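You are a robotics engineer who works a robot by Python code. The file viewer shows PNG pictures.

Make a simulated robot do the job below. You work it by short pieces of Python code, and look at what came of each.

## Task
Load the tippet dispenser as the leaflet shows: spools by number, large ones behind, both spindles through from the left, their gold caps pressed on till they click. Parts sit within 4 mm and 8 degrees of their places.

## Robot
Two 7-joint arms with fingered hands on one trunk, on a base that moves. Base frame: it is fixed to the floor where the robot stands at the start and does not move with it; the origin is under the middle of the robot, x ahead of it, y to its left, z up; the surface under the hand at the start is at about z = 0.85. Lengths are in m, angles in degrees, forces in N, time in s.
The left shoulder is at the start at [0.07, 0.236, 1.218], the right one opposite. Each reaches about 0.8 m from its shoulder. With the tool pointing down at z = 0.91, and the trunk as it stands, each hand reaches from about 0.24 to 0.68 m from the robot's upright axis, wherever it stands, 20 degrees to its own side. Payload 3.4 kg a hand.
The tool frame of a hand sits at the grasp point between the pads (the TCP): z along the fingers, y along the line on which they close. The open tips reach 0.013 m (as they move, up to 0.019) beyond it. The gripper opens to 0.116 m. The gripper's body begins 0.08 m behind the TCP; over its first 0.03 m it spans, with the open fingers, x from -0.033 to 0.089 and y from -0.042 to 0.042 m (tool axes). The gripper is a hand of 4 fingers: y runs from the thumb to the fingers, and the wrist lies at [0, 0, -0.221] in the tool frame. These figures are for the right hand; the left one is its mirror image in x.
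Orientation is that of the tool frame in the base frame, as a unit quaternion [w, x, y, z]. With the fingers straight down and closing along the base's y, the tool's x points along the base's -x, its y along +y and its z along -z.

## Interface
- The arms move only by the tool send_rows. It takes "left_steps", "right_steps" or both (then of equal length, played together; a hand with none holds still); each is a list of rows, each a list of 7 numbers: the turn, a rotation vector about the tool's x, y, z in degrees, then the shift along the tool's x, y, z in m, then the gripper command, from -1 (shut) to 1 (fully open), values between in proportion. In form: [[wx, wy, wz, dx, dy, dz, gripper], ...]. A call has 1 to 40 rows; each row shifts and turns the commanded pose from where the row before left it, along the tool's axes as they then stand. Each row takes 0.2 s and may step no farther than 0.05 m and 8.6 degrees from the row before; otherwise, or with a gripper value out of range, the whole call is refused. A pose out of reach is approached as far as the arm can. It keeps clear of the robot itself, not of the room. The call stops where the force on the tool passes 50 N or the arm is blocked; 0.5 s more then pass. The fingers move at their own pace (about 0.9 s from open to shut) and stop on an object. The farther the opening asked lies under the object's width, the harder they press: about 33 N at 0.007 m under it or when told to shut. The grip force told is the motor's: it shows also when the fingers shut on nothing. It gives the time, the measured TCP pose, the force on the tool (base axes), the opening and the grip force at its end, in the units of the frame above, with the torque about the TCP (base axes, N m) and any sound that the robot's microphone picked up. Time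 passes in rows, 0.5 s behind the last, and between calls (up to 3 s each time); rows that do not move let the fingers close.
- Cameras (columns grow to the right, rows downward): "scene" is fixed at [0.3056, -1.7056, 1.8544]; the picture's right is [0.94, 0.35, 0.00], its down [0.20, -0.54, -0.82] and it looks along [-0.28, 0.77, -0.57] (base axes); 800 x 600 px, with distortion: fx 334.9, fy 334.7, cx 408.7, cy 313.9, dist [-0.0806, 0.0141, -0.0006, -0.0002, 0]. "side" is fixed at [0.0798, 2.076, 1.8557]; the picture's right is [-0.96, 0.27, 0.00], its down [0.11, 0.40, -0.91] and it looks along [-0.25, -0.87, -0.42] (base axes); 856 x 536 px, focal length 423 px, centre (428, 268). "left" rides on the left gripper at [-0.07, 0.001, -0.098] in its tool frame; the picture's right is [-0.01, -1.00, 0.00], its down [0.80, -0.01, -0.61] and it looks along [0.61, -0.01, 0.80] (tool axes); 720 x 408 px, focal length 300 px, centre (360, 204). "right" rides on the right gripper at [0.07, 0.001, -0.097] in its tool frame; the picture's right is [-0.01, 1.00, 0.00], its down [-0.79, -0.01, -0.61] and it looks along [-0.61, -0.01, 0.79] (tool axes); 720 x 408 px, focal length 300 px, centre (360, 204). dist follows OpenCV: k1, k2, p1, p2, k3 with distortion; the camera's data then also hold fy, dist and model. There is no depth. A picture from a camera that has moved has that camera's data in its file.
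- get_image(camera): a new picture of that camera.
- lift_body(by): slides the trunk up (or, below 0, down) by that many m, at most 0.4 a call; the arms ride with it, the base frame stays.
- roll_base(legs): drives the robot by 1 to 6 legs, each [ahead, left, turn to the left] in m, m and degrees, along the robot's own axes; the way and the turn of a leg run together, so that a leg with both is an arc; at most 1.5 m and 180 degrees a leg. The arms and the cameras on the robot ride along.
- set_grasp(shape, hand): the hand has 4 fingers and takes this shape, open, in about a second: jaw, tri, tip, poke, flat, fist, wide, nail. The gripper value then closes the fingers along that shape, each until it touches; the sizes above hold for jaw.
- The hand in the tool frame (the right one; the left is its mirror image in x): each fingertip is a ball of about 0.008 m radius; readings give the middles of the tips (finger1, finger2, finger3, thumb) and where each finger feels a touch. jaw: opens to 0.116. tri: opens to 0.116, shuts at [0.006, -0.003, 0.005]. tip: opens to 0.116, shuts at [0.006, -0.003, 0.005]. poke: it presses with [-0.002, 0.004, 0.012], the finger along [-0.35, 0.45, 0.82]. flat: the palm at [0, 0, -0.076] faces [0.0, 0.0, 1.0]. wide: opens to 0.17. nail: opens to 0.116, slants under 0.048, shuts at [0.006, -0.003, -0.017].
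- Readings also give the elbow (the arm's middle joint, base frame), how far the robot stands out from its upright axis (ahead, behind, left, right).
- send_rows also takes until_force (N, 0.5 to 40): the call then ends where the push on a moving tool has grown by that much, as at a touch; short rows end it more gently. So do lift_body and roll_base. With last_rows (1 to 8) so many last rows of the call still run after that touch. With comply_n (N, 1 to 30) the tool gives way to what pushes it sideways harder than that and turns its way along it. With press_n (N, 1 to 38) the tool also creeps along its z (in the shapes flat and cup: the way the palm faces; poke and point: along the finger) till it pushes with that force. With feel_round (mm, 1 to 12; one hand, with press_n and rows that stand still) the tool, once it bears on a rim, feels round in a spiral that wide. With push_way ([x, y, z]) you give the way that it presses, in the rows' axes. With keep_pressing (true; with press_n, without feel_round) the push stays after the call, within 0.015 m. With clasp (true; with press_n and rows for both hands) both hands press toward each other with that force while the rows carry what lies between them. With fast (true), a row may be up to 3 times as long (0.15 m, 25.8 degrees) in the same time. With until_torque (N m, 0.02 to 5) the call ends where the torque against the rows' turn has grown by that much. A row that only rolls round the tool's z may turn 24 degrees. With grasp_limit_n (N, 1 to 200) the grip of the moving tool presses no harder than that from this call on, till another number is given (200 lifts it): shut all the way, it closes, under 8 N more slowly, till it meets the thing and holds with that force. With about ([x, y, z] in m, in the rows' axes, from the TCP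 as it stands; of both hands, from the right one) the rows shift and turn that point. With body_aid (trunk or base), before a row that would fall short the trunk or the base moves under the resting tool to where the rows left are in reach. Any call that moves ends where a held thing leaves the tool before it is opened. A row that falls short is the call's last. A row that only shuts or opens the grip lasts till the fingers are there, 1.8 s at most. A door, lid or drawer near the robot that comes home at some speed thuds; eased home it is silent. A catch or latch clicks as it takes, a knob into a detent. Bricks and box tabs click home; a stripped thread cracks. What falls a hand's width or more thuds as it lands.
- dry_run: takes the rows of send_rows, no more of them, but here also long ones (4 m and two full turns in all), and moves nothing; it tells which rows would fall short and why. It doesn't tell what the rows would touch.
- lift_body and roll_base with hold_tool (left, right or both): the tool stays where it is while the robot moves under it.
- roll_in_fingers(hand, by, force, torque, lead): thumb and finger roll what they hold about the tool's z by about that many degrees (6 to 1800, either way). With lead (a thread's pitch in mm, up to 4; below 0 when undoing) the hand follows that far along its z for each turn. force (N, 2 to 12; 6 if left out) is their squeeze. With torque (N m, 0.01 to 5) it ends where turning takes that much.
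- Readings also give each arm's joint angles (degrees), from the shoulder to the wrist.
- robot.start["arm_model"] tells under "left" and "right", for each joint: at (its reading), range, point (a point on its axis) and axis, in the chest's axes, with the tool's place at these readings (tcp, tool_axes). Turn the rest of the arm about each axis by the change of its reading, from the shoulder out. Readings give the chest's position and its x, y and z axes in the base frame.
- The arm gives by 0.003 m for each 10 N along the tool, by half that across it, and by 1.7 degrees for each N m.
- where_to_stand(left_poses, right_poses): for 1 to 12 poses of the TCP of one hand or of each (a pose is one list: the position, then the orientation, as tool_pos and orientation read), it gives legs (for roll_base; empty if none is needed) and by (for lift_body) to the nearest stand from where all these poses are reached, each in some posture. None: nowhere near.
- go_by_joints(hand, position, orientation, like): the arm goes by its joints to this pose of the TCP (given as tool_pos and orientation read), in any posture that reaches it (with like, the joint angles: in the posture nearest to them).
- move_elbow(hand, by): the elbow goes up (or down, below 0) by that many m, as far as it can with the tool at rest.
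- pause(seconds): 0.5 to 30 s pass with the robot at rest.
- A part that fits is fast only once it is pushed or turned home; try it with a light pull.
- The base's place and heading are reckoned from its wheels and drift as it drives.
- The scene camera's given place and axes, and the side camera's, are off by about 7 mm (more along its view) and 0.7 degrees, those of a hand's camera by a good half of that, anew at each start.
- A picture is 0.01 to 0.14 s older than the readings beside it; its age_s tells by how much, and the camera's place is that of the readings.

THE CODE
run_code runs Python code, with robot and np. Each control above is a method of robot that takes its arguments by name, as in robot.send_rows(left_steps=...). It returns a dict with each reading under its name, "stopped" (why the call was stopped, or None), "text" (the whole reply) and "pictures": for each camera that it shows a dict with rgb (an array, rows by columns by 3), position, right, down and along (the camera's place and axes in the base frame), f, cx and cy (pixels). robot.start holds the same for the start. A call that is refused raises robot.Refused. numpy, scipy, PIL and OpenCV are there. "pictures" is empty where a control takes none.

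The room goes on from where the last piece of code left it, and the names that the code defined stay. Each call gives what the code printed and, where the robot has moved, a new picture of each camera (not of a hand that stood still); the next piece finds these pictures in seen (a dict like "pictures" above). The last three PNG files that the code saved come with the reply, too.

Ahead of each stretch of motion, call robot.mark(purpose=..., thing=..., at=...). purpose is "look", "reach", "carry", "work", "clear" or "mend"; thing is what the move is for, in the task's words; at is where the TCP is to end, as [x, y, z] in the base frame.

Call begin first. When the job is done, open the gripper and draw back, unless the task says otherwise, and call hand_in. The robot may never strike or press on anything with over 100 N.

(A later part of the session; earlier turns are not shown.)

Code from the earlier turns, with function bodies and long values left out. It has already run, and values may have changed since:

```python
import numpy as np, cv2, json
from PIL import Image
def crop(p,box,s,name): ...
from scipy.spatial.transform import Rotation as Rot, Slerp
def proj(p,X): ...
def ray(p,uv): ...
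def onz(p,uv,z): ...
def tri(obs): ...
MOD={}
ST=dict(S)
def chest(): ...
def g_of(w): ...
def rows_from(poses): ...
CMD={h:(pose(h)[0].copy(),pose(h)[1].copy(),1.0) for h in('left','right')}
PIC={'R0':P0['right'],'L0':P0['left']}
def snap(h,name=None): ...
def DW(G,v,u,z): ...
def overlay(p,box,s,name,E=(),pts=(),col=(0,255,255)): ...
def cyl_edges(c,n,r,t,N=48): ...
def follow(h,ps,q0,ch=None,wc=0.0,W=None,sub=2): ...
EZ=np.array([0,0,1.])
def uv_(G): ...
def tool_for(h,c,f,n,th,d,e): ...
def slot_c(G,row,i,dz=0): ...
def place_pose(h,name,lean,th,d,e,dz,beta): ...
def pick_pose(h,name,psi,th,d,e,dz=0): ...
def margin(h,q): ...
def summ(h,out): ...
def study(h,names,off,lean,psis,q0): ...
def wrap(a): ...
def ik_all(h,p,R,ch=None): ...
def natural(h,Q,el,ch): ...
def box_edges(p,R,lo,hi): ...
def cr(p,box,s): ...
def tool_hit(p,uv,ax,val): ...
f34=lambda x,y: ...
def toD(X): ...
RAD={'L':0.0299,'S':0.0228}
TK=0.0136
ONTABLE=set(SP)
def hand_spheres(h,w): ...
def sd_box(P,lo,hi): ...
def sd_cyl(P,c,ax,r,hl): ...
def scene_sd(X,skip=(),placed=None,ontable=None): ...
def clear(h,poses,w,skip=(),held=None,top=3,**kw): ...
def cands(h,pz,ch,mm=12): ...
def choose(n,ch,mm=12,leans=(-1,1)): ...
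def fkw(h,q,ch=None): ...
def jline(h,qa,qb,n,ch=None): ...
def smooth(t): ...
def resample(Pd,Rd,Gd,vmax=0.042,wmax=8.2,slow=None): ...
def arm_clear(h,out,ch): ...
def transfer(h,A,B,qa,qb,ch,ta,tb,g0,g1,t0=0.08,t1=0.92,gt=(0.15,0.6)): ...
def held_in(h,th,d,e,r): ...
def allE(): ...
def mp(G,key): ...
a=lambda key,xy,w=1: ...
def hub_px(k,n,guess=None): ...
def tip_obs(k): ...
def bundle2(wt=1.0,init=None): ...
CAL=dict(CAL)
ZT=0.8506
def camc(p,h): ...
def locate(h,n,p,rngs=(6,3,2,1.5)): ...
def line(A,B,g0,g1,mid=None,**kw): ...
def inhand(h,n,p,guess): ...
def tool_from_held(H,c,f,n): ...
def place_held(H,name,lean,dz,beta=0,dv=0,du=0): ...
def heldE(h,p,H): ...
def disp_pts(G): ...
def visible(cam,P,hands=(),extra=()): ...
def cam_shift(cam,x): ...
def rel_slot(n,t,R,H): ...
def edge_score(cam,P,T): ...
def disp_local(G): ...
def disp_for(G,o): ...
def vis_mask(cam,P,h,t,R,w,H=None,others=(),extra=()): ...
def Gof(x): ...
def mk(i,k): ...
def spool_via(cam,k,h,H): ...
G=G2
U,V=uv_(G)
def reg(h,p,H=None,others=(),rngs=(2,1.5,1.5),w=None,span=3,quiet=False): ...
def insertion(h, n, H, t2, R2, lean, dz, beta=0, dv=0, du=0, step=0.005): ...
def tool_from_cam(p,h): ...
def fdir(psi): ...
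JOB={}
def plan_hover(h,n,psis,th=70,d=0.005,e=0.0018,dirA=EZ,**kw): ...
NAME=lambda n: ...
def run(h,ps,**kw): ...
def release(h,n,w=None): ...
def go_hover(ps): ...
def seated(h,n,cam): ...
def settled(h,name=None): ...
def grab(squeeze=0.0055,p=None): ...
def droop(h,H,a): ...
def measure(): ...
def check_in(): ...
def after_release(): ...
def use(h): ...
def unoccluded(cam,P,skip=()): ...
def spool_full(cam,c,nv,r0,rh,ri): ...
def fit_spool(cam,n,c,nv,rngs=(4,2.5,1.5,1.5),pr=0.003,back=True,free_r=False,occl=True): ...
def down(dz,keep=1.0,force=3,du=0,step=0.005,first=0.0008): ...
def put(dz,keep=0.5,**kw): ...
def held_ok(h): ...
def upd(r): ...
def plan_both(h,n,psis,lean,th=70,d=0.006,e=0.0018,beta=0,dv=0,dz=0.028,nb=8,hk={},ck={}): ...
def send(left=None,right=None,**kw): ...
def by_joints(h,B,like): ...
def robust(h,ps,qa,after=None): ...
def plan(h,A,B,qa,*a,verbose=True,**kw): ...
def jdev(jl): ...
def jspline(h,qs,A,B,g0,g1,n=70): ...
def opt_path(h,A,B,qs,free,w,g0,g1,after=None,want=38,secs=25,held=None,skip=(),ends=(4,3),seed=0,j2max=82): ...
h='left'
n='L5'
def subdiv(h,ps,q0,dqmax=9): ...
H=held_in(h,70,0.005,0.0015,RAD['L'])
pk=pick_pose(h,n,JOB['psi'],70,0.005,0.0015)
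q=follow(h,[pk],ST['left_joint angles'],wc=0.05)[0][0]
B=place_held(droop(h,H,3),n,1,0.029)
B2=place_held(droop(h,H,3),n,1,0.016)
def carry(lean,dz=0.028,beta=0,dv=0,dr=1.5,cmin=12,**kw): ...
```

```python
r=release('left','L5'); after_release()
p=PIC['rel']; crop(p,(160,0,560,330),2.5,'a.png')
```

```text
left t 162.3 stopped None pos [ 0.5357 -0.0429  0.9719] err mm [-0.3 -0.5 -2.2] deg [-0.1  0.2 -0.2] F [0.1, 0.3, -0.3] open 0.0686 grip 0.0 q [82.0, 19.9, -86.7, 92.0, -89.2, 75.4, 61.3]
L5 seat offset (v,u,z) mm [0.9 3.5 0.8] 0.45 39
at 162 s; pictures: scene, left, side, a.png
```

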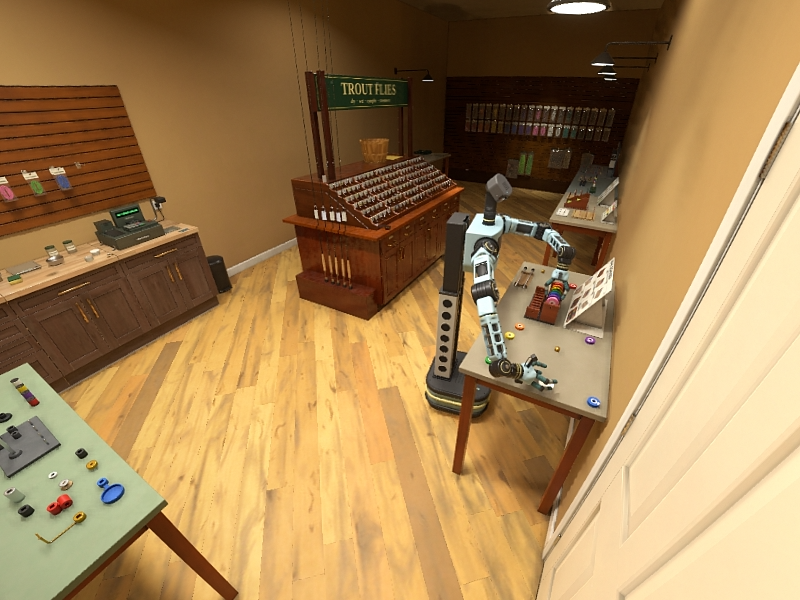

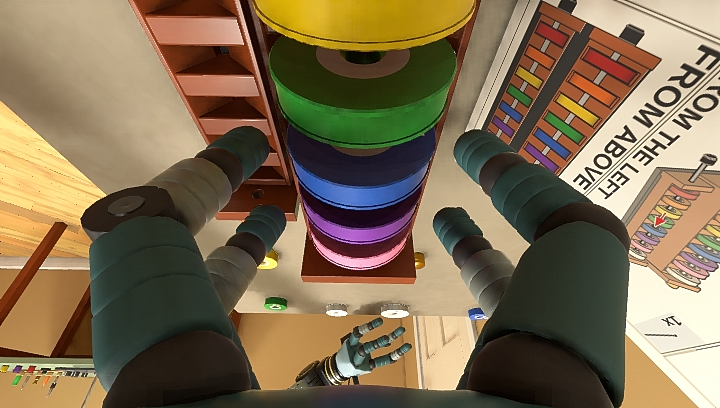

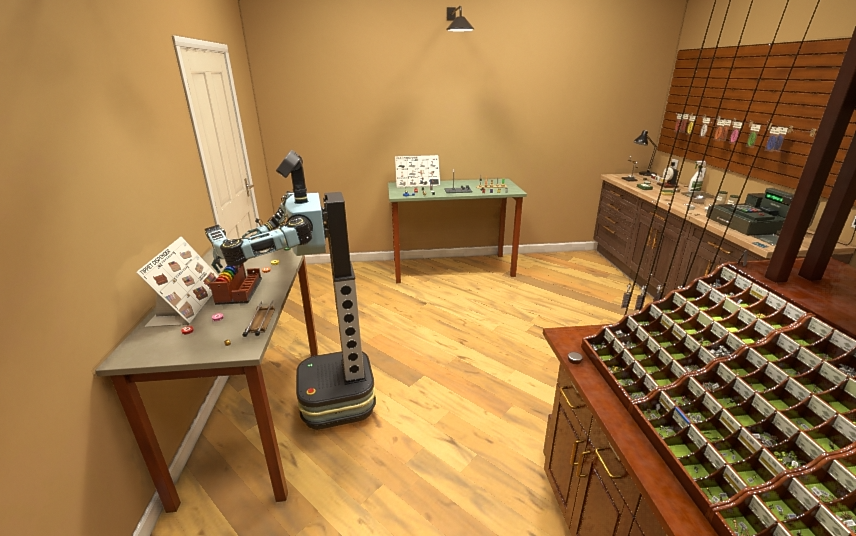

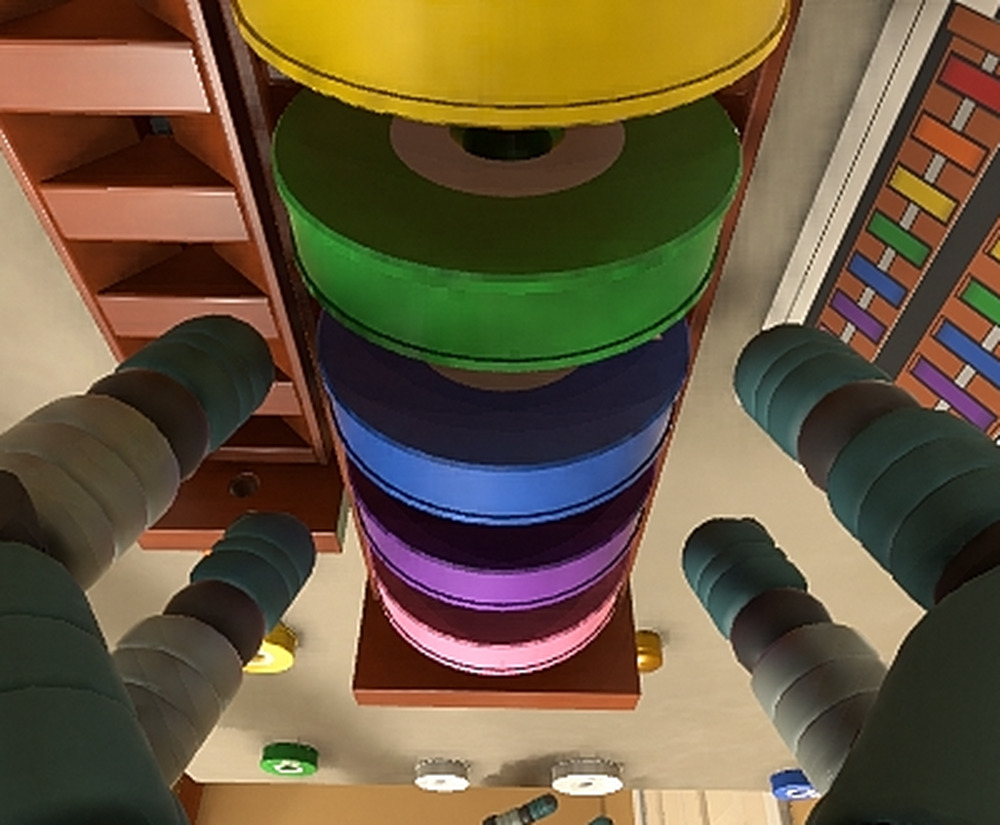

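```python
p=PIC['rel']; c2,t2,R2,Pv=reg('left',p)
U,V=uv_(G)
E=[]
for i in (3,4,5,6): E+=cyl_edges(slot_c(G,'L',i,-0.0015),U,RAD['L'],TK)
overlay(c2,(240,60,480,300),4,'a.png',E)
print(list(PIC.keys()))
ims=[PIC[k]['rgb'] for k in ('L0','L1','L4','L7')]
Image.fromarray(np.vstack([np.hstack(ims[:2]),np.hstack(ims[2:])])).save('b.png')
```

```text
reg shift(v,u,z) mm [-1.4  1.9  0.2] turn [-0.02  0.17 -0.19] fit 0.15/111
['R0', 'L0', 'L1', 'L15', 'L2', 'R1', 'L3', 'R2', 'L4', 'R3', 'R4', 'R5', 'R6', 'R7', 'R8', 'L5', 'R9', 'L6', 'hov', 'grip', 'pre', 'in', 'rel', 'L7']
at 162 s; pictures: a.png, b.png
```

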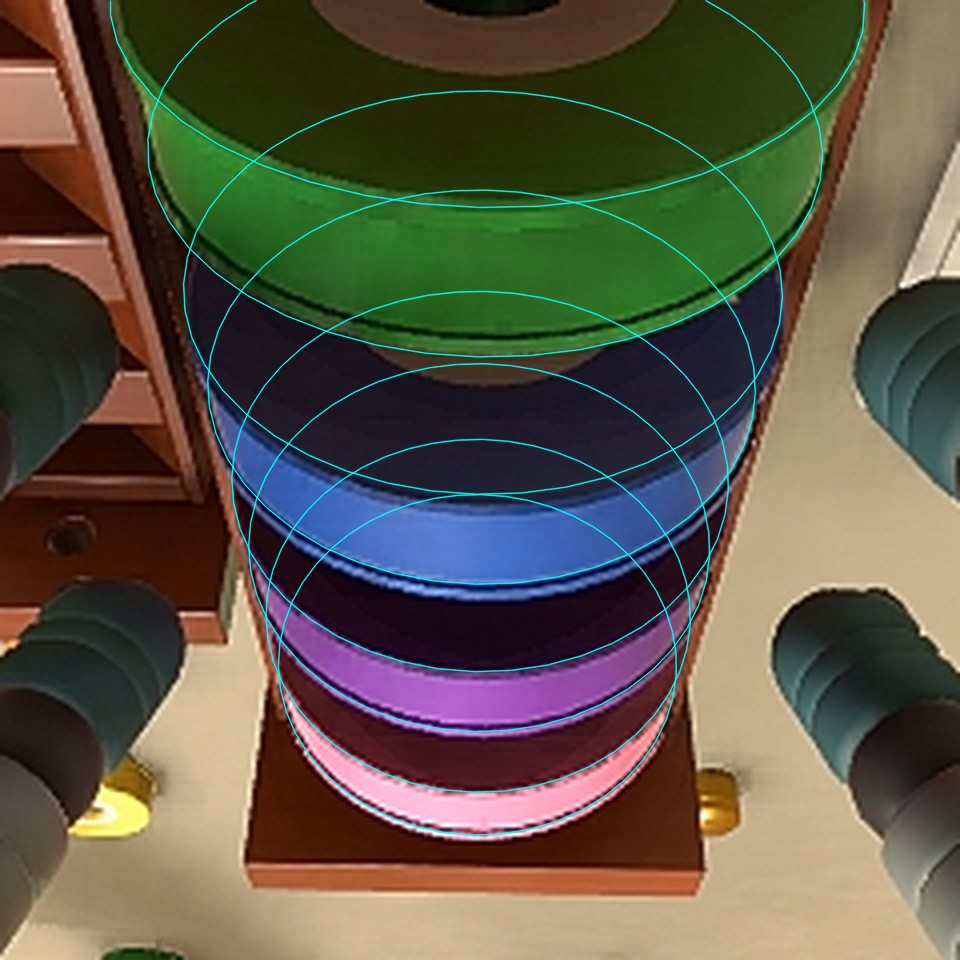

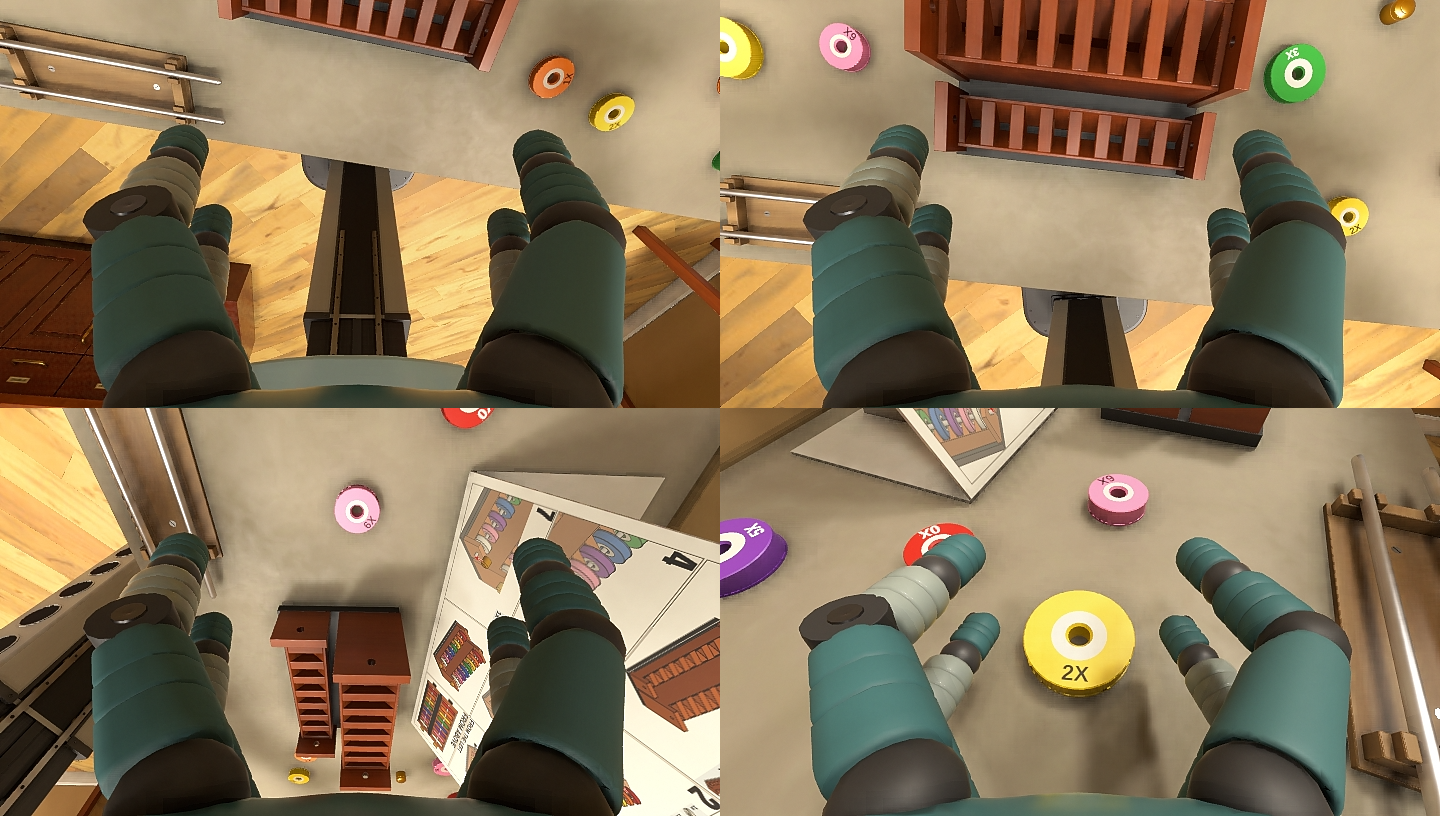

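```python
crop(PIC['L0'],(0,0,250,150),5,'a.png')
im1=cr(PIC['L4'],(60,0,260,210),3.5); im2=cr(PIC['L7'],(570,20,720,408),2.5)
H_=max(im1.shape[0],im2.shape[0]); pad=lambda im: np.pad(im,((0,H_-im.shape[0]),(0,0),(0,0)))
Image.fromarray(np.hstack([pad(im1),pad(im2)])).save('b.png')
sd=snap('side'); sc=snap('scene')
Image.fromarray(np.hstack([cr(sd,(195,255,305,365),7),cr(sc,(495,245,585,355),7)])).save('c.png')
print(CAL.keys())
```

```text
dict_keys(['left', 'right'])
at 162 s; pictures: a.png, b.png, c.png
```

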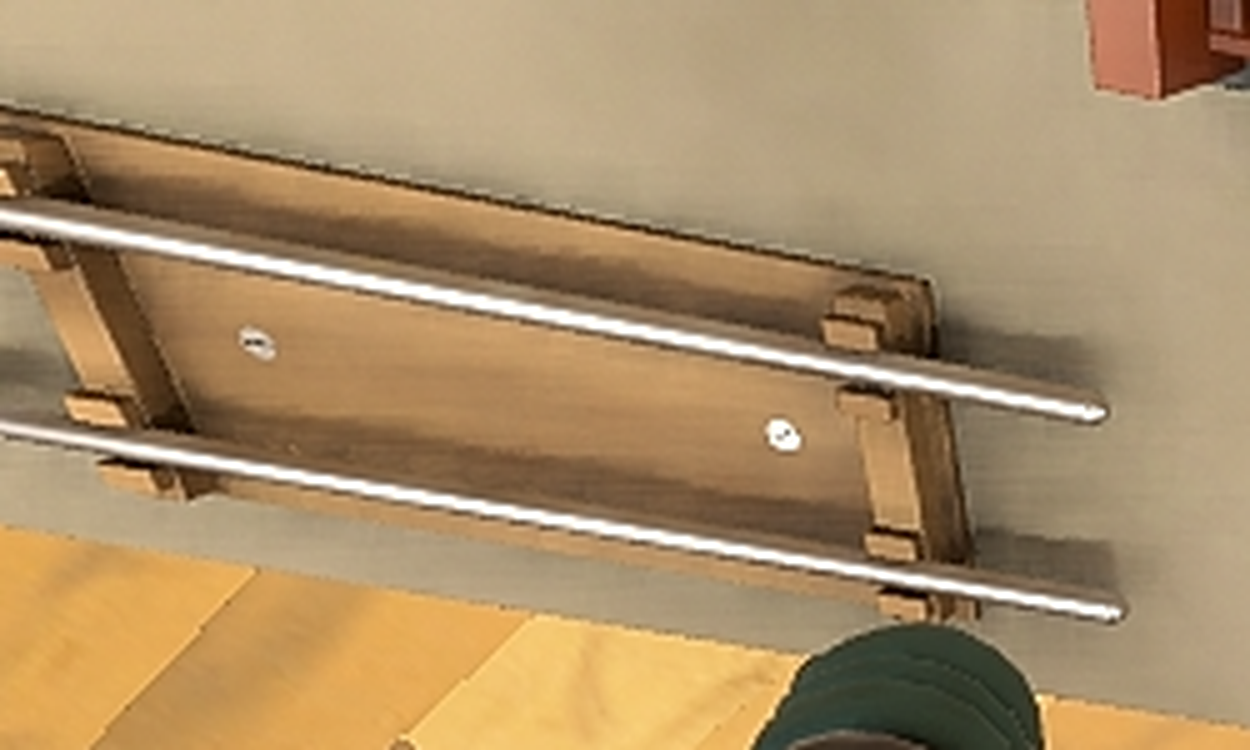

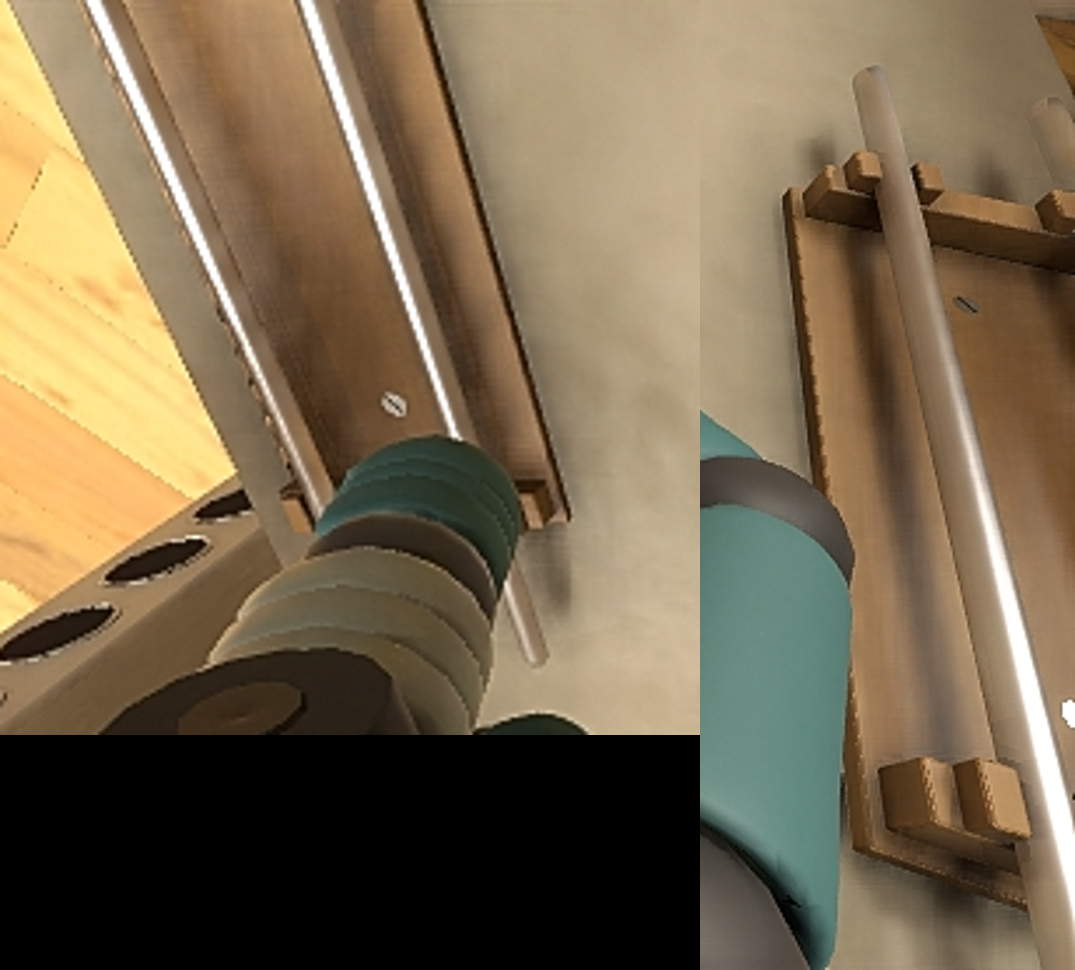

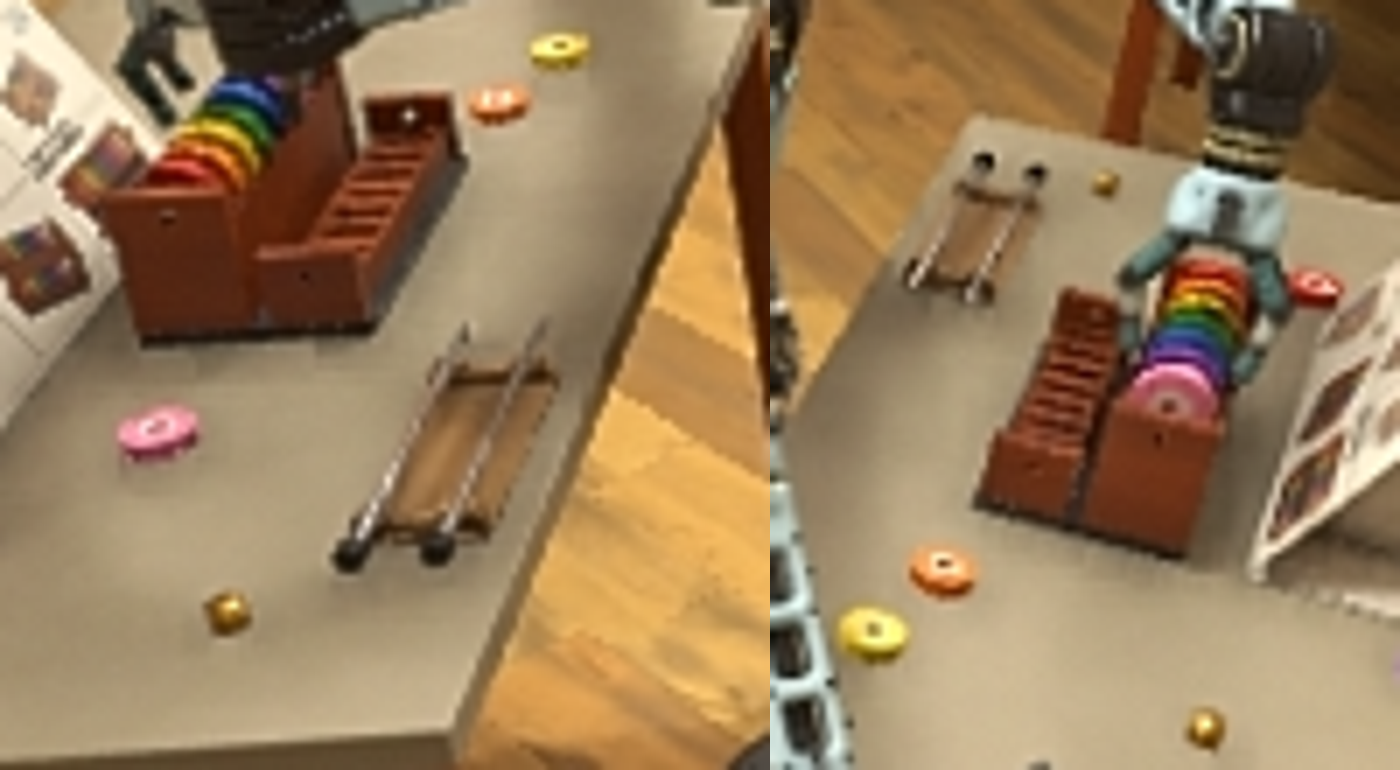

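```python
C0,C1,C4,C7=[camc(PIC[k],'left') for k in('L0','L1','L4','L7')]
a0=lambda x,y: np.array([x/5,y/5]); a4=lambda x,y: np.array([60+x/3.5,y/3.5]); a7=lambda x,y: np.array([570+(x-700)/2.5,20+y/2.5])
def T_(n,obs):
    X,e=tri(obs); print(n,np.round(toD(X),4),e); return X
T_('tipA',[(C0,a0(1106,412)),(C4,a4(538,662)),(C7,a7(868,72))])
T_('tipB',[(C0,a0(1124,612)),(C7,a7(1047,103))])
T_('screw1',[(C0,a0(783,436)),(C4,a4(394,405)),(C7,a7(965,303))])
T_('screw2',[(C0,a0(257,343)),(C7,a7(1072,715))])
T_('corner',[(C0,a0(928,283)),(C4,a4(566,520)),(C7,a7(790,190))])
# rod A line from planes
def plane(c,u1,u2):
    n=np.cross(ray(c,u1),ray(c,u2)); n/=np.linalg.norm(n); return n,n@c['position']
pl=[plane(C0,a0(0,213),a0(1100,408)),plane(C4,a4(314,0),a4(538,655)),plane(C7,a7(870,80),a7(1065,880))]
for u in(0.16,0.25,0.35):
    A=np.array([p[0] for p in pl]+[U]); b=np.array([p[1] for p in pl]+[u+U@[G['x'],G['y'],0]]); X=np.linalg.lstsq(A,b,rcond=None)[0]; print('rodA',np.round(toD(X),4),np.round((A@X-b)*1e3,1))
pl=[plane(C0,a0(0,427),a0(1120,610)),plane(C4,a4(98,0),a4(322,515))]
for u in(0.16,0.25,0.35):
    A=np.array([p[0] for p in pl]+[U]); b=np.array([p[1] for p in pl]+[u+U@[G['x'],G['y'],0]]); X=np.linalg.lstsq(A,b,rcond=None)[0]; print('rodB',np.round(toD(X),4))
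T_('postA near-left top',[(C0,a0(850,330)),(C7,a7(862,160))])
T_('postA far top',[(C0,a0(5,180)),(C7,a7(990,790))])
print('side', [np.round(toD(onz(sd,[195+x/7,255+y/7],0.877)),3) for x,y in((349,553),(436,549),(466,325),(548,322),(400,533),(455,378))])
print('scene',[np.round(toD(onz(sc,[495+(x-770)/7,245+y/7],0.877)),3) for x,y in((1035,177),(984,163),(972,298),(910,283))])
```

```text
tipA [-0.1897  0.1531  0.8687] [array([-0.3, -0.2]), array([-0.1,  0.6]), array([-0.4,  0.8])]
tipB [-0.2403  0.1528  0.8695] [array([-0.1,  0.2]), array([-0.6,  0.1])]
screw1 [-0.2156  0.2388  0.8539] [array([-0.1, -0.1]), array([0. , 0.3]), array([-0. ,  0.3])]
screw2 [-0.2155  0.3593  0.8533] [array([ 0.1, -0.3]), array([1.4, 0.4])]
corner [-0.1738  0.1989  0.8514] [array([-0.4,  0.5]), array([0.4, 0.5]), array([-0.8,  0.6])]
rodA [-0.1882  0.16    0.8703] [-0.3  0.6  0.3 -0. ]
rodA [-0.1888  0.25    0.8701] [-0.4  0.7  0.3 -0. ]
rodA [-0.1894  0.35    0.8698] [-0.4  0.8  0.4 -0. ]
rodB [-0.2365  0.16    0.8759]
rodB [-0.2395  0.25    0.8709]
rodB [-0.2429  0.35    0.8653]
postA near-left top [-0.1809  0.208   0.8708] [array([ 0. , -0.1]), array([ 0.2, -0. ])]
postA far top [-0.184   0.3878  0.8667] [array([-0.1,  0.2]), array([-0.8, -0.3])]
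side [array([-0.208,  0.451,  0.877]), array([-0.258,  0.452,  0.877]), array([-0.209,  0.177,  0.877]), array([-0.262,  0.178,  0.877]), array([-0.233,  0.432,  0.877]), array([-0.219,  0.248,  0.877])]
scene [array([-0.202,  0.327,  0.877]), array([-0.249,  0.331,  0.877]), array([-0.198,  0.078,  0.877]), array([-0.25 ,  0.077,  0.877])]
at 162 s; pictures: none, as the robot has not moved
```

```python
def prof(p,X,dirv,half=0.009,n=73):
    s=np.linspace(-half,half,n); uv=proj(p,X+s[:,None]*dirv); im=p['rgb'].astype(np.float32)
    return s,cv2.remap(im,uv[:,0][None].astype(np.float32)-0.5,uv[:,1][None].astype(np.float32)-0.5,cv2.INTER_CUBIC)[0]
rows=[]
for u in np.linspace(0.145,0.40,400):
    X=DW(G,-0.189,u,0.870); d=np.cross(U,X-C7['position']); d/=np.linalg.norm(d); rows.append(prof(C7,X,d,0.012,240)[1])
im=np.clip(np.array(rows),0,255).astype(np.uint8); im=cv2.resize(im,(720,800))
for k in range(-12,13): cv2.line(im,(360+30*k,0),(360+30*k,20 if k%5 else 40),(0,255,255),1); cv2.line(im,(360+30*k,400),(360+30*k,420 if k%5 else 440),(0,255,255),1)
# the front row's right wall hole, rectified
p=PIC['rel']; c2,t2,R2,Pv=reg('left',p)
def rect(cam,O,ex,ey,half=0.012,n=720):
    s=np.linspace(-half,half,n); X=O+s[None,:,None]*ex-s[:,None,None]*ey; uv=proj(cam,X).astype(np.float32)-0.5
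    return cv2.remap(cam['rgb'],uv[...,0],uv[...,1],cv2.INTER_CUBIC)
im2=rect(c2,DW(G,G['vF'],-G['Li'],G['zhF']),V,EZ); im2=np.clip(im2.astype(float)*2.2,0,255).astype(np.uint8)
for k in (3,4,5,6): cv2.circle(im2,(360,360),30*k,(0,255,255),1)
Image.fromarray(np.hstack([im,np.pad(im2,((0,80),(0,0),(0,0)))])).save('a.png')
def rodpose(v,u,z):
    x=-U; zz=-EZ; R=np.stack([x,np.cross(zz,x),zz],1); return DW(G,v,u,z)-R@np.array([0,0,0.005]),R
for nm,P_ in(('pickA',rodpose(-0.189,0.353,0.870)),('pickB',rodpose(-0.2405,0.353,0.870)),('startR',rodpose(0,0.345,0.9506)),('endR',rodpose(0,0.16,0.9506)),('startF',rodpose(G['vF'],0.345,0.9005)),('endF',rodpose(G['vF'],0.16,0.9005))):
    Q,el=ik_all('left',*P_); m=margin('left',Q).min(1); ok=(el[:,1]>0.2)&(Q[:,5]>0); 
    i=np.argsort(-m*ok)[:1]; print(nm,np.round(P_[0],3),len(Q),np.round(Q[i]),np.round(m[i]),np.round(el[i],2))
print(MOD['left']['rng'].T)
```

```text
reg shift(v,u,z) mm [-1.4  1.9  0.2] turn [-0.02  0.17 -0.19] fit 0.15/111
pickA [0.413 0.36  0.875] 66 [[ -28.   69.   11.  127. -116.   87.   21.]] [17.] [[0.14 0.49 1.12]]
pickB [0.362 0.369 0.875] 76 [[ -54.   63.   33.  136. -118.   85.   18.]] [8.] [[0.08 0.49 1.14]]
startR [0.597 0.32  0.956] 66 [[  98.   58. -108.   90.  -86.   79.   22.]] [36.] [[0.33 0.45 1.23]]
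endR [0.566 0.138 0.956] 50 [[  98.   37. -107.   98.  -85.   77.   50.]] [38.] [[0.39 0.38 1.24]]
startF [0.517 0.334 0.906] 60 [[  88.   73. -104.  109.  -96.   75.   28.]] [35.] [[0.27 0.49 1.21]]
endF [0.486 0.152 0.906] 52 [[  80.   49.  -97.  117. -102.   80.   60.]] [27.] [[0.36 0.42 1.18]]
[[ -66.  -23. -147.    2. -164. -115. -172.]
 [ 170.  147.  147.  144.  164.  115.  172.]]
at 162 s; pictures: a.png
```

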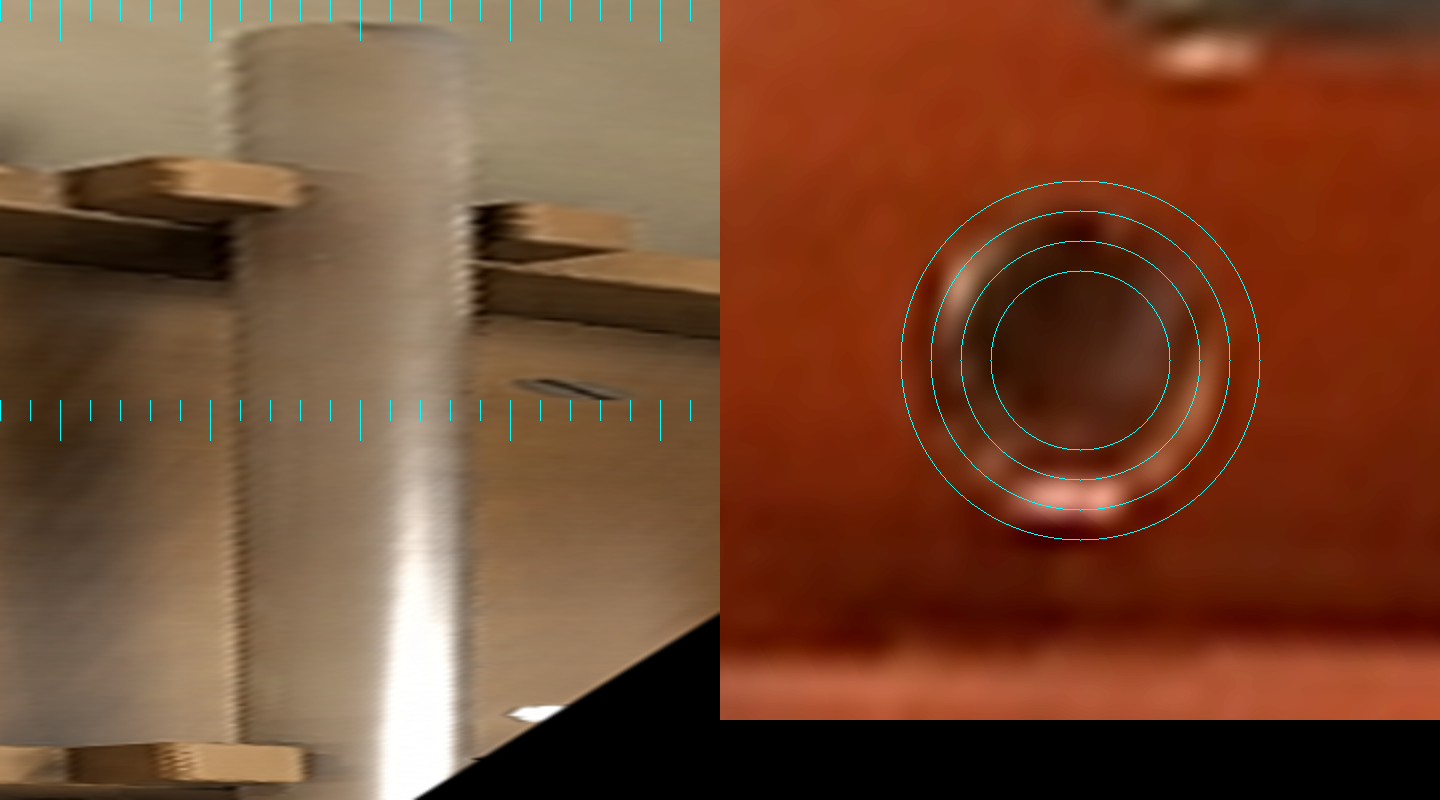

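```python
def rodpose(v,u,z,b=0):
    # b>0: fingers point down and away from the robot
    x=-U; a=np.radians(b); zz=-EZ*np.cos(a)+V*np.sin(a); R=np.stack([x,np.cross(zz,x),zz],1); return DW(G,v,u,z)-R@np.array([0,0,0.005]),R
ch0=chest(); print(ch0)
def chs(dx=0,dy=0,dz=0): return (ch0[0]+np.array([dx,dy,dz]),ch0[1])
for sh in((0,0,0),(0,0,0.08),(-0.04,-0.05,0),(-0.04,-0.05,0.06)):
  for b in(0,-10):
    print('shift',sh,'b',b)
    for nm,P_ in(('pickA',rodpose(-0.189,0.353,0.870,b)),('pickB',rodpose(-0.2405,0.353,0.870,b))):
        Q,el=ik_all('left',*P_,chs(*sh)); m=margin('left',Q).min(1); ok=(el[:,1]>0.2+sh[1])&(Q[:,5]>0)&(m>5)
        Q=Q[ok]; i=np.argsort(np.linalg.norm(Q-[82,20,-87,92,-89,75,61],axis=1))[:1]; j=np.argsort(Q[:,1])[:1]
        print('  ',nm,np.round(Q[i]),np.round(Q[j]))
```

```text
(array([ 0.0916, -0.0022,  1.2202]), array([[ 1.    ,  0.0004,  0.0023],
       [-0.0004,  1.    , -0.002 ],
       [-0.0023,  0.002 ,  1.    ]]))
shift (0, 0, 0) b 0
   pickA [[  44.   93.  -71.  127. -105.   68.   28.]] [[ -17.   39.   14.  127. -136.  109.    5.]]
   pickB [[  67.  103.  -98.  136. -109.   66.   27.]] [[ -32.   36.   25.  136. -135.  108.    1.]]
shift (0, 0, 0) b -10
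   pickA [[  88.   84. -113.  120.  -98.   78.   27.]] [[  -8.   55.   -1.  120. -122.  109.   16.]]
   pickB [[  59.   95.  -87.  129. -102.   76.   27.]] [[ -27.   53.   15.  129. -123.  108.   14.]]
shift (0, 0, 0.08) b 0
   pickA [[  81.   83. -121.  118. -113.   56.   32.]] [[ -16.   18.   15.  118. -159.  105.  -14.]]
   pickB [[  95.   94. -139.  125. -120.   56.   31.]] [[ -27.   15.   21.  125. -157.  103.  -17.]]
shift (0, 0, 0.08) b -10
   pickA [[  74.   76. -112.  110. -103.   66.   28.]] [[ -10.   32.    3.  110. -147.  109.   -1.]]
   pickB [[  82.   85. -124.  119. -108.   63.   30.]] [[ -22.   28.   12.  119. -151.  109.   -6.]]
shift (-0.04, -0.05, 0) b 0
   pickA [[   9.   90.  -32.  114. -100.   70.   16.]] [[115. -11. 138. 114.  79.  43. -97.]]
   pickB [[  78.  100. -104.  123. -103.   68.   15.]] [[ 115.   -9.  136.  123.   88.   43. -111.]]
shift (-0.04, -0.05, 0) b -10
   pickA [[ 74.  82. -95. 106. -96.  80.  16.]] [[113. -11. 139. 106.  59.  45. -77.]]
   pickB [[  93.   92. -116.  116.  -98.   78.   16.]] [[115. -11. 138. 116.  67.  42. -90.]]
shift (-0.04, -0.05, 0.06) b 0
   pickA [[  75.   84. -108.  108. -103.   59.   18.]] [[ 104.   -9.  140.  108.   89.   41. -101.]]
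   pickB [[  62.   93.  -99.  116. -107.   57.   18.]] [[ 101.  -10.  137.  116.  100.   45. -115.]]
shift (-0.04, -0.05, 0.06) b -10
   pickA [[  73.   76. -104.  100.  -97.   70.   16.]] [[103.  -9. 141. 100.  67.  42. -79.]]
   pickB [[  74.   86. -108.  109. -101.   68.   17.]] [[101. -11. 137. 109.  80.  42. -94.]]
at 162 s; pictures: none, as the robot has not moved
```

```python
RODS={'A':-0.189,'B':-0.2405}; ZR=0.870
_scene_sd=scene_sd
def scene_sd(X,skip=(),**kw):
    o=_scene_sd(X,skip,**kw); P=toD(X)
    o['rack']=np.minimum.reduce([sd_box(P,[-0.257,0.199,ZT],[-0.174,0.40,ZT+0.004]),sd_box(P,[-0.254,0.203,ZT],[-0.177,0.213,0.872]),sd_box(P,[-0.254,0.385,ZT],[-0.177,0.395,0.872])])
    for k,v in RODS.items():
        if 'rod'+k not in skip: o['rod'+k]=np.minimum(sd_cyl(P,np.array([v,0.295,ZR]),1,0.004,0.142),sd_cyl(P,np.array([v,0.447,ZR]),1,0.011,0.012))
    return o
for nm,P_ in(('pickA',rodpose(-0.189,0.353,0.870)),('hovA',rodpose(-0.189,0.353,0.91)),('startR',rodpose(0,0.345,0.9506)),('endR',rodpose(0,0.16,0.9506))):
    Q,el=ik_all('left',*P_); m=margin('left',Q).min(1); ok=(el[:,1]>0.2)&(Q[:,5]>0)&(m>5)&(Q[:,1]<90)
    print(nm); print(np.round(np.c_[Q[ok],m[ok],el[ok]*100][::3]).astype(int))
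q=ST['left_joint angles']; g=g_of(0.034)
for b in(0,-8):
    pk=rodpose(-0.189,0.353,0.870,b); hov=(pk[0]+[0,0,0.035],pk[1])
    print('b',b,clear('left',[pk],0.034,skip=('rodA',)))
    rr=plan('left',CMD['left'],hov,q,CMD['left'][2],g,0.069,after=pk,nb=8,cmin=5,ups=(0.08,0.12,0.18))
```

```text
pickA
[[ -17   39   14  127 -136  109    5    6   12   41  102]
 [ -21   50   12  127 -127  102   12   13   12   45  105]
 [ -25   61   11  127 -120   93   18   17   13   48  109]
 [ -31   72   12  127 -114   84   22   17   14   50  114]
 [ -46   83   23  127 -109   75   26   17   16   51  119]]
hovA
[[ -18   51   16  131 -123  109   14    6   13   45  105]
 [ -24   62   17  131 -116   99   19   13   14   48  110]
 [ -34   73   22  131 -109   90   23   13   14   50  115]]
startR
[[  44   44  -32   90 -123  110   14    5   32   42  109]
 [  53   51  -46   90 -113  102   18   13   32   44  112]
 [  65   56  -64   90 -104   95   21   20   32   45  116]
 [  81   59  -85   90  -95   87   22   28   32   45  120]
 [  98   58 -108   90  -86   79   22   36   33   45  123]
 [ 112   54 -127   90  -77   71   21   20   33   44  127]]
endR
[[  53   30  -51   98 -120  110   43    5   37   35  109]
 [  63   35  -64   98 -111  102   46   13   38   37  112]
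 [  74   38  -78   98 -102   94   49   21   38   38  116]
 [  86   39  -93   98  -94   85   50   30   39   38  120]
 [  98   37 -107   98  -85   77   50   38   39   38  124]
 [ 109   33 -121   98  -77   68   49   26   39   37  128]
 [ 117   28 -133   98  -67   60   46   14   39   34  132]]
b 0 [(5.0, 'rack'), (10.8, 'rodB'), (11.4, 'table')]
   n 15 m 11 j4 rob (np.float64(0.0), 11, 8, 1) (6.5, 'pL4') (11.9, 'pL1') up 0.08 [  73   95  -92  130 -101   74   27]
   n 16 m 12 j4 rob (np.float64(0.0), 12, 10, 9) (6.5, 'pL4') (30.2, 'pL1') up 0.12 [  62   95  -82  130 -101   73   27]
b -8 [(5.1, 'rack'), (7.9, 'table'), (14.1, 'rodB')]
   n 16 m 18 j4 rob (np.float64(0.0), 18, 9, 4) (6.5, 'pL4') (31.0, 'pL1') up 0.12 [ 68  89 -85 124 -97  83  27]
   n 16 m 18 j4 rob (np.float64(0.0), 18, 9, 4) (6.5, 'pL4') (30.4, 'pL1') up 0.12 [ 68  89 -86 124 -97  83  27]
at 162 s; pictures: none, as the robot has not moved
```

```python
def clear_ps(h,ps,skip=(),held=None):
    return min(clear(h,[p],(p[2]+1)*0.058,skip,held,1)[0]+(i,) for i,p in enumerate(ps))
pk=rodpose(-0.189,0.353,0.870,-3); hov=(pk[0]+[0,0,0.03],pk[1])
rr=plan('left',CMD['left'],hov,q,CMD['left'][2],g_of(0.034),0.069,after=pk,nb=8,cmin=5,ups=((0.13,0.10),))
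ps=rr[0]['ps']; print(clear_ps('left',ps[1:]),clear_ps('left',ps[3:-3]))
t=robot.dry_run(left_steps=rows_from(ps+[(pk[0]+[0,0,0.01],pk[1],ps[-1][2]),(pk[0],pk[1],ps[-1][2])]))['text']; print(t[:300])
if 'every row is in reach' in t and clear_ps('left',ps[1:])[0]>4:
    robot.mark(purpose='reach',thing='rear spindle',at=pk[0].tolist()); r=run('left',ps); p=settled('left','rodhov')
    cam=camc(p,'left'); E=[(DW(G,v+s,0.153,ZR),DW(G,v+s,0.435,ZR)) for v in RODS.values() for s in(-0.004,0.004)]
    overlay(cam,(160,0,560,408),2.4,'a.png',E,[DW(G,v,u,ZR) for v in RODS.values() for u in(0.153,0.208,0.39,0.435)])
```

```text
n 15 m 14 j4 rob (np.float64(0.0), 14, 11, 8) (6.5, 'pL4') (29.4, 'pL1') up (0.13, 0.1) [  63   92  -83  128 -100   76   27]
   n 15 m 14 j4 rob (np.float64(0.0), 14, 10, 7) (6.5, 'pL4') (32.2, 'pL1') up (0.13, 0.1) [  64   92  -84  128 -100   76   27]
(12.3, 'pL4', 0) (27.2, 'pL2', 0)
every row is in reach
left fingertips at the last pose, as now bent (base frame): [[0.373, 0.386, 0.87], [0.368, 0.348, 0.87], [0.449, 0.334, 0.866], [0.458, 0.371, 0.867]]
left t 165.8 stopped None pos [0.4129 0.3593 0.9042] err mm [ 0.1 -0.7 -0.8] deg [-0.3  0.2  0.2] F [0.4, -0.8, 1.1] open 0.0332 grip 0.0 q [58.9, 92.6, -78.7, 127.8, -99.6, 76.1, 27.1]
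at 166 s; pictures: scene, left, side, a.png
```

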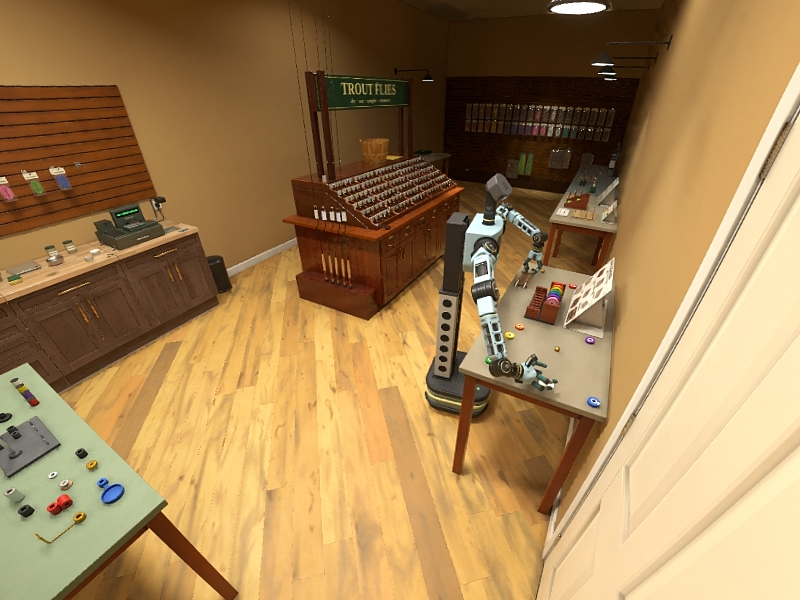

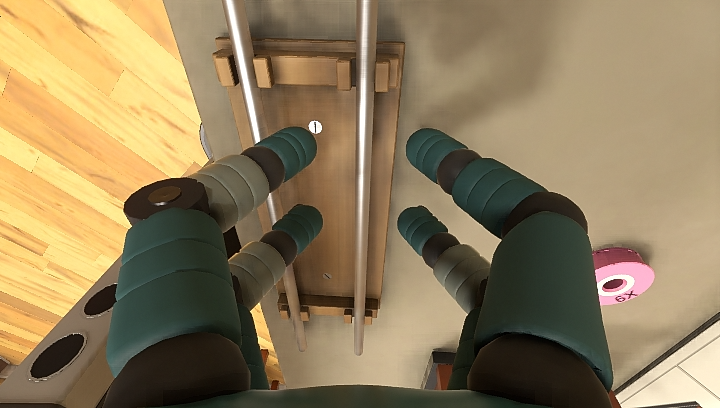

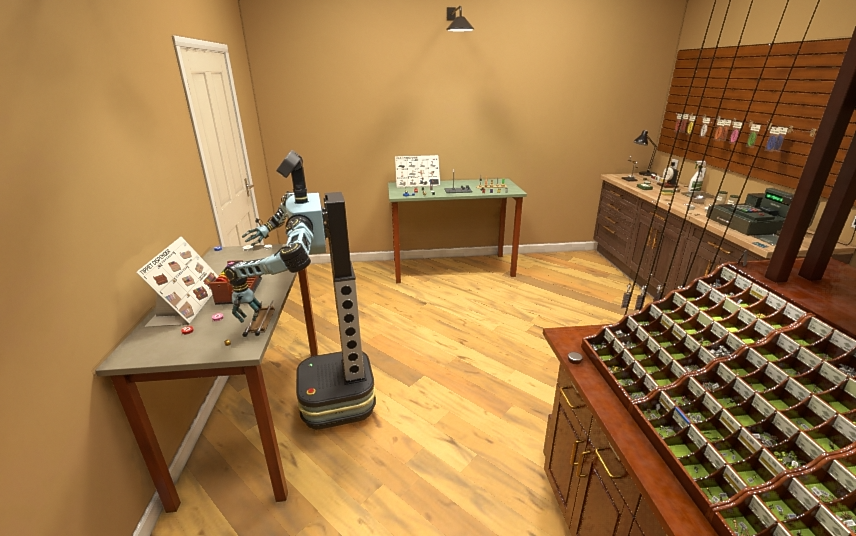

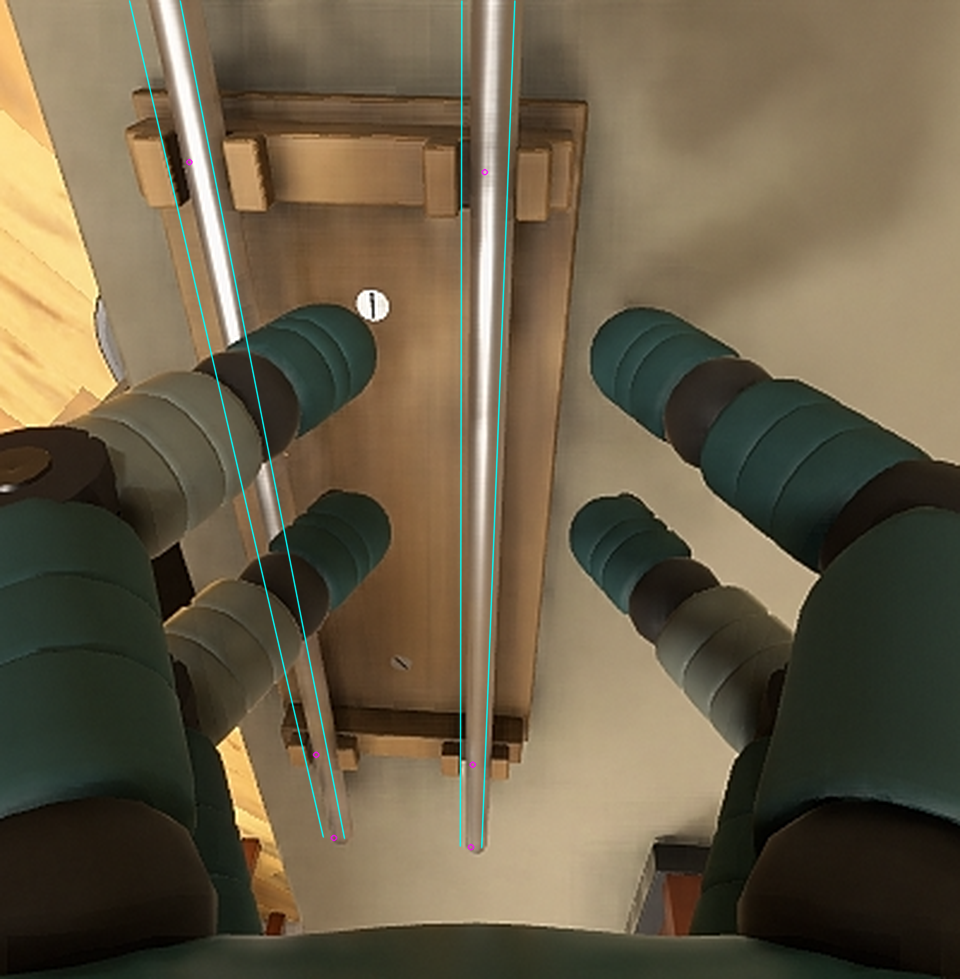

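```python
use('right'); print({k:v for k,v in JOB.items() if k in('h','n','psi','th','d','e')})
r=grab(0.006); print(held_ok('right'))
```

```text
{'h': 'right', 'n': 'L7', 'psi': 27, 'th': 70, 'd': 0.004, 'e': 0.0015}
locate L7 [ 0.5186 -0.6128  0.8642  0.0151] was [ 0.519 -0.614] 0.08 51
hover true-aim mm [-0.9 -0.6 -0.8]
right t 168.1 stopped None pos [ 0.5158 -0.6141  0.8788] err mm [-1.3 -0.6 -0.1] deg [ 0.   0.1 -0. ] F [-0.2, 0.4, 0.5] open 0.053 grip 0.1 q [49.6, 73.2, -120.4, 34.5, 48.1, 75.7, 139.5]
   > right_touch: [-, [-0.0193, 0.029, 0.0051], [-0.0191, -0.0287, 0.0054], -]
[[0.0188, 0.034, 0.0046], [-0.0193, 0.0362, 0.0049], [-0.0182, -0.0358, 0.0049], [0.0192, -0.0348, 0.0048]]
in hand: th 67.7 side -0.0 d 5.0 e 2.9 y 0.6 fit 0.16/138
True
at 168 s; pictures: scene, right, side, a.png
```

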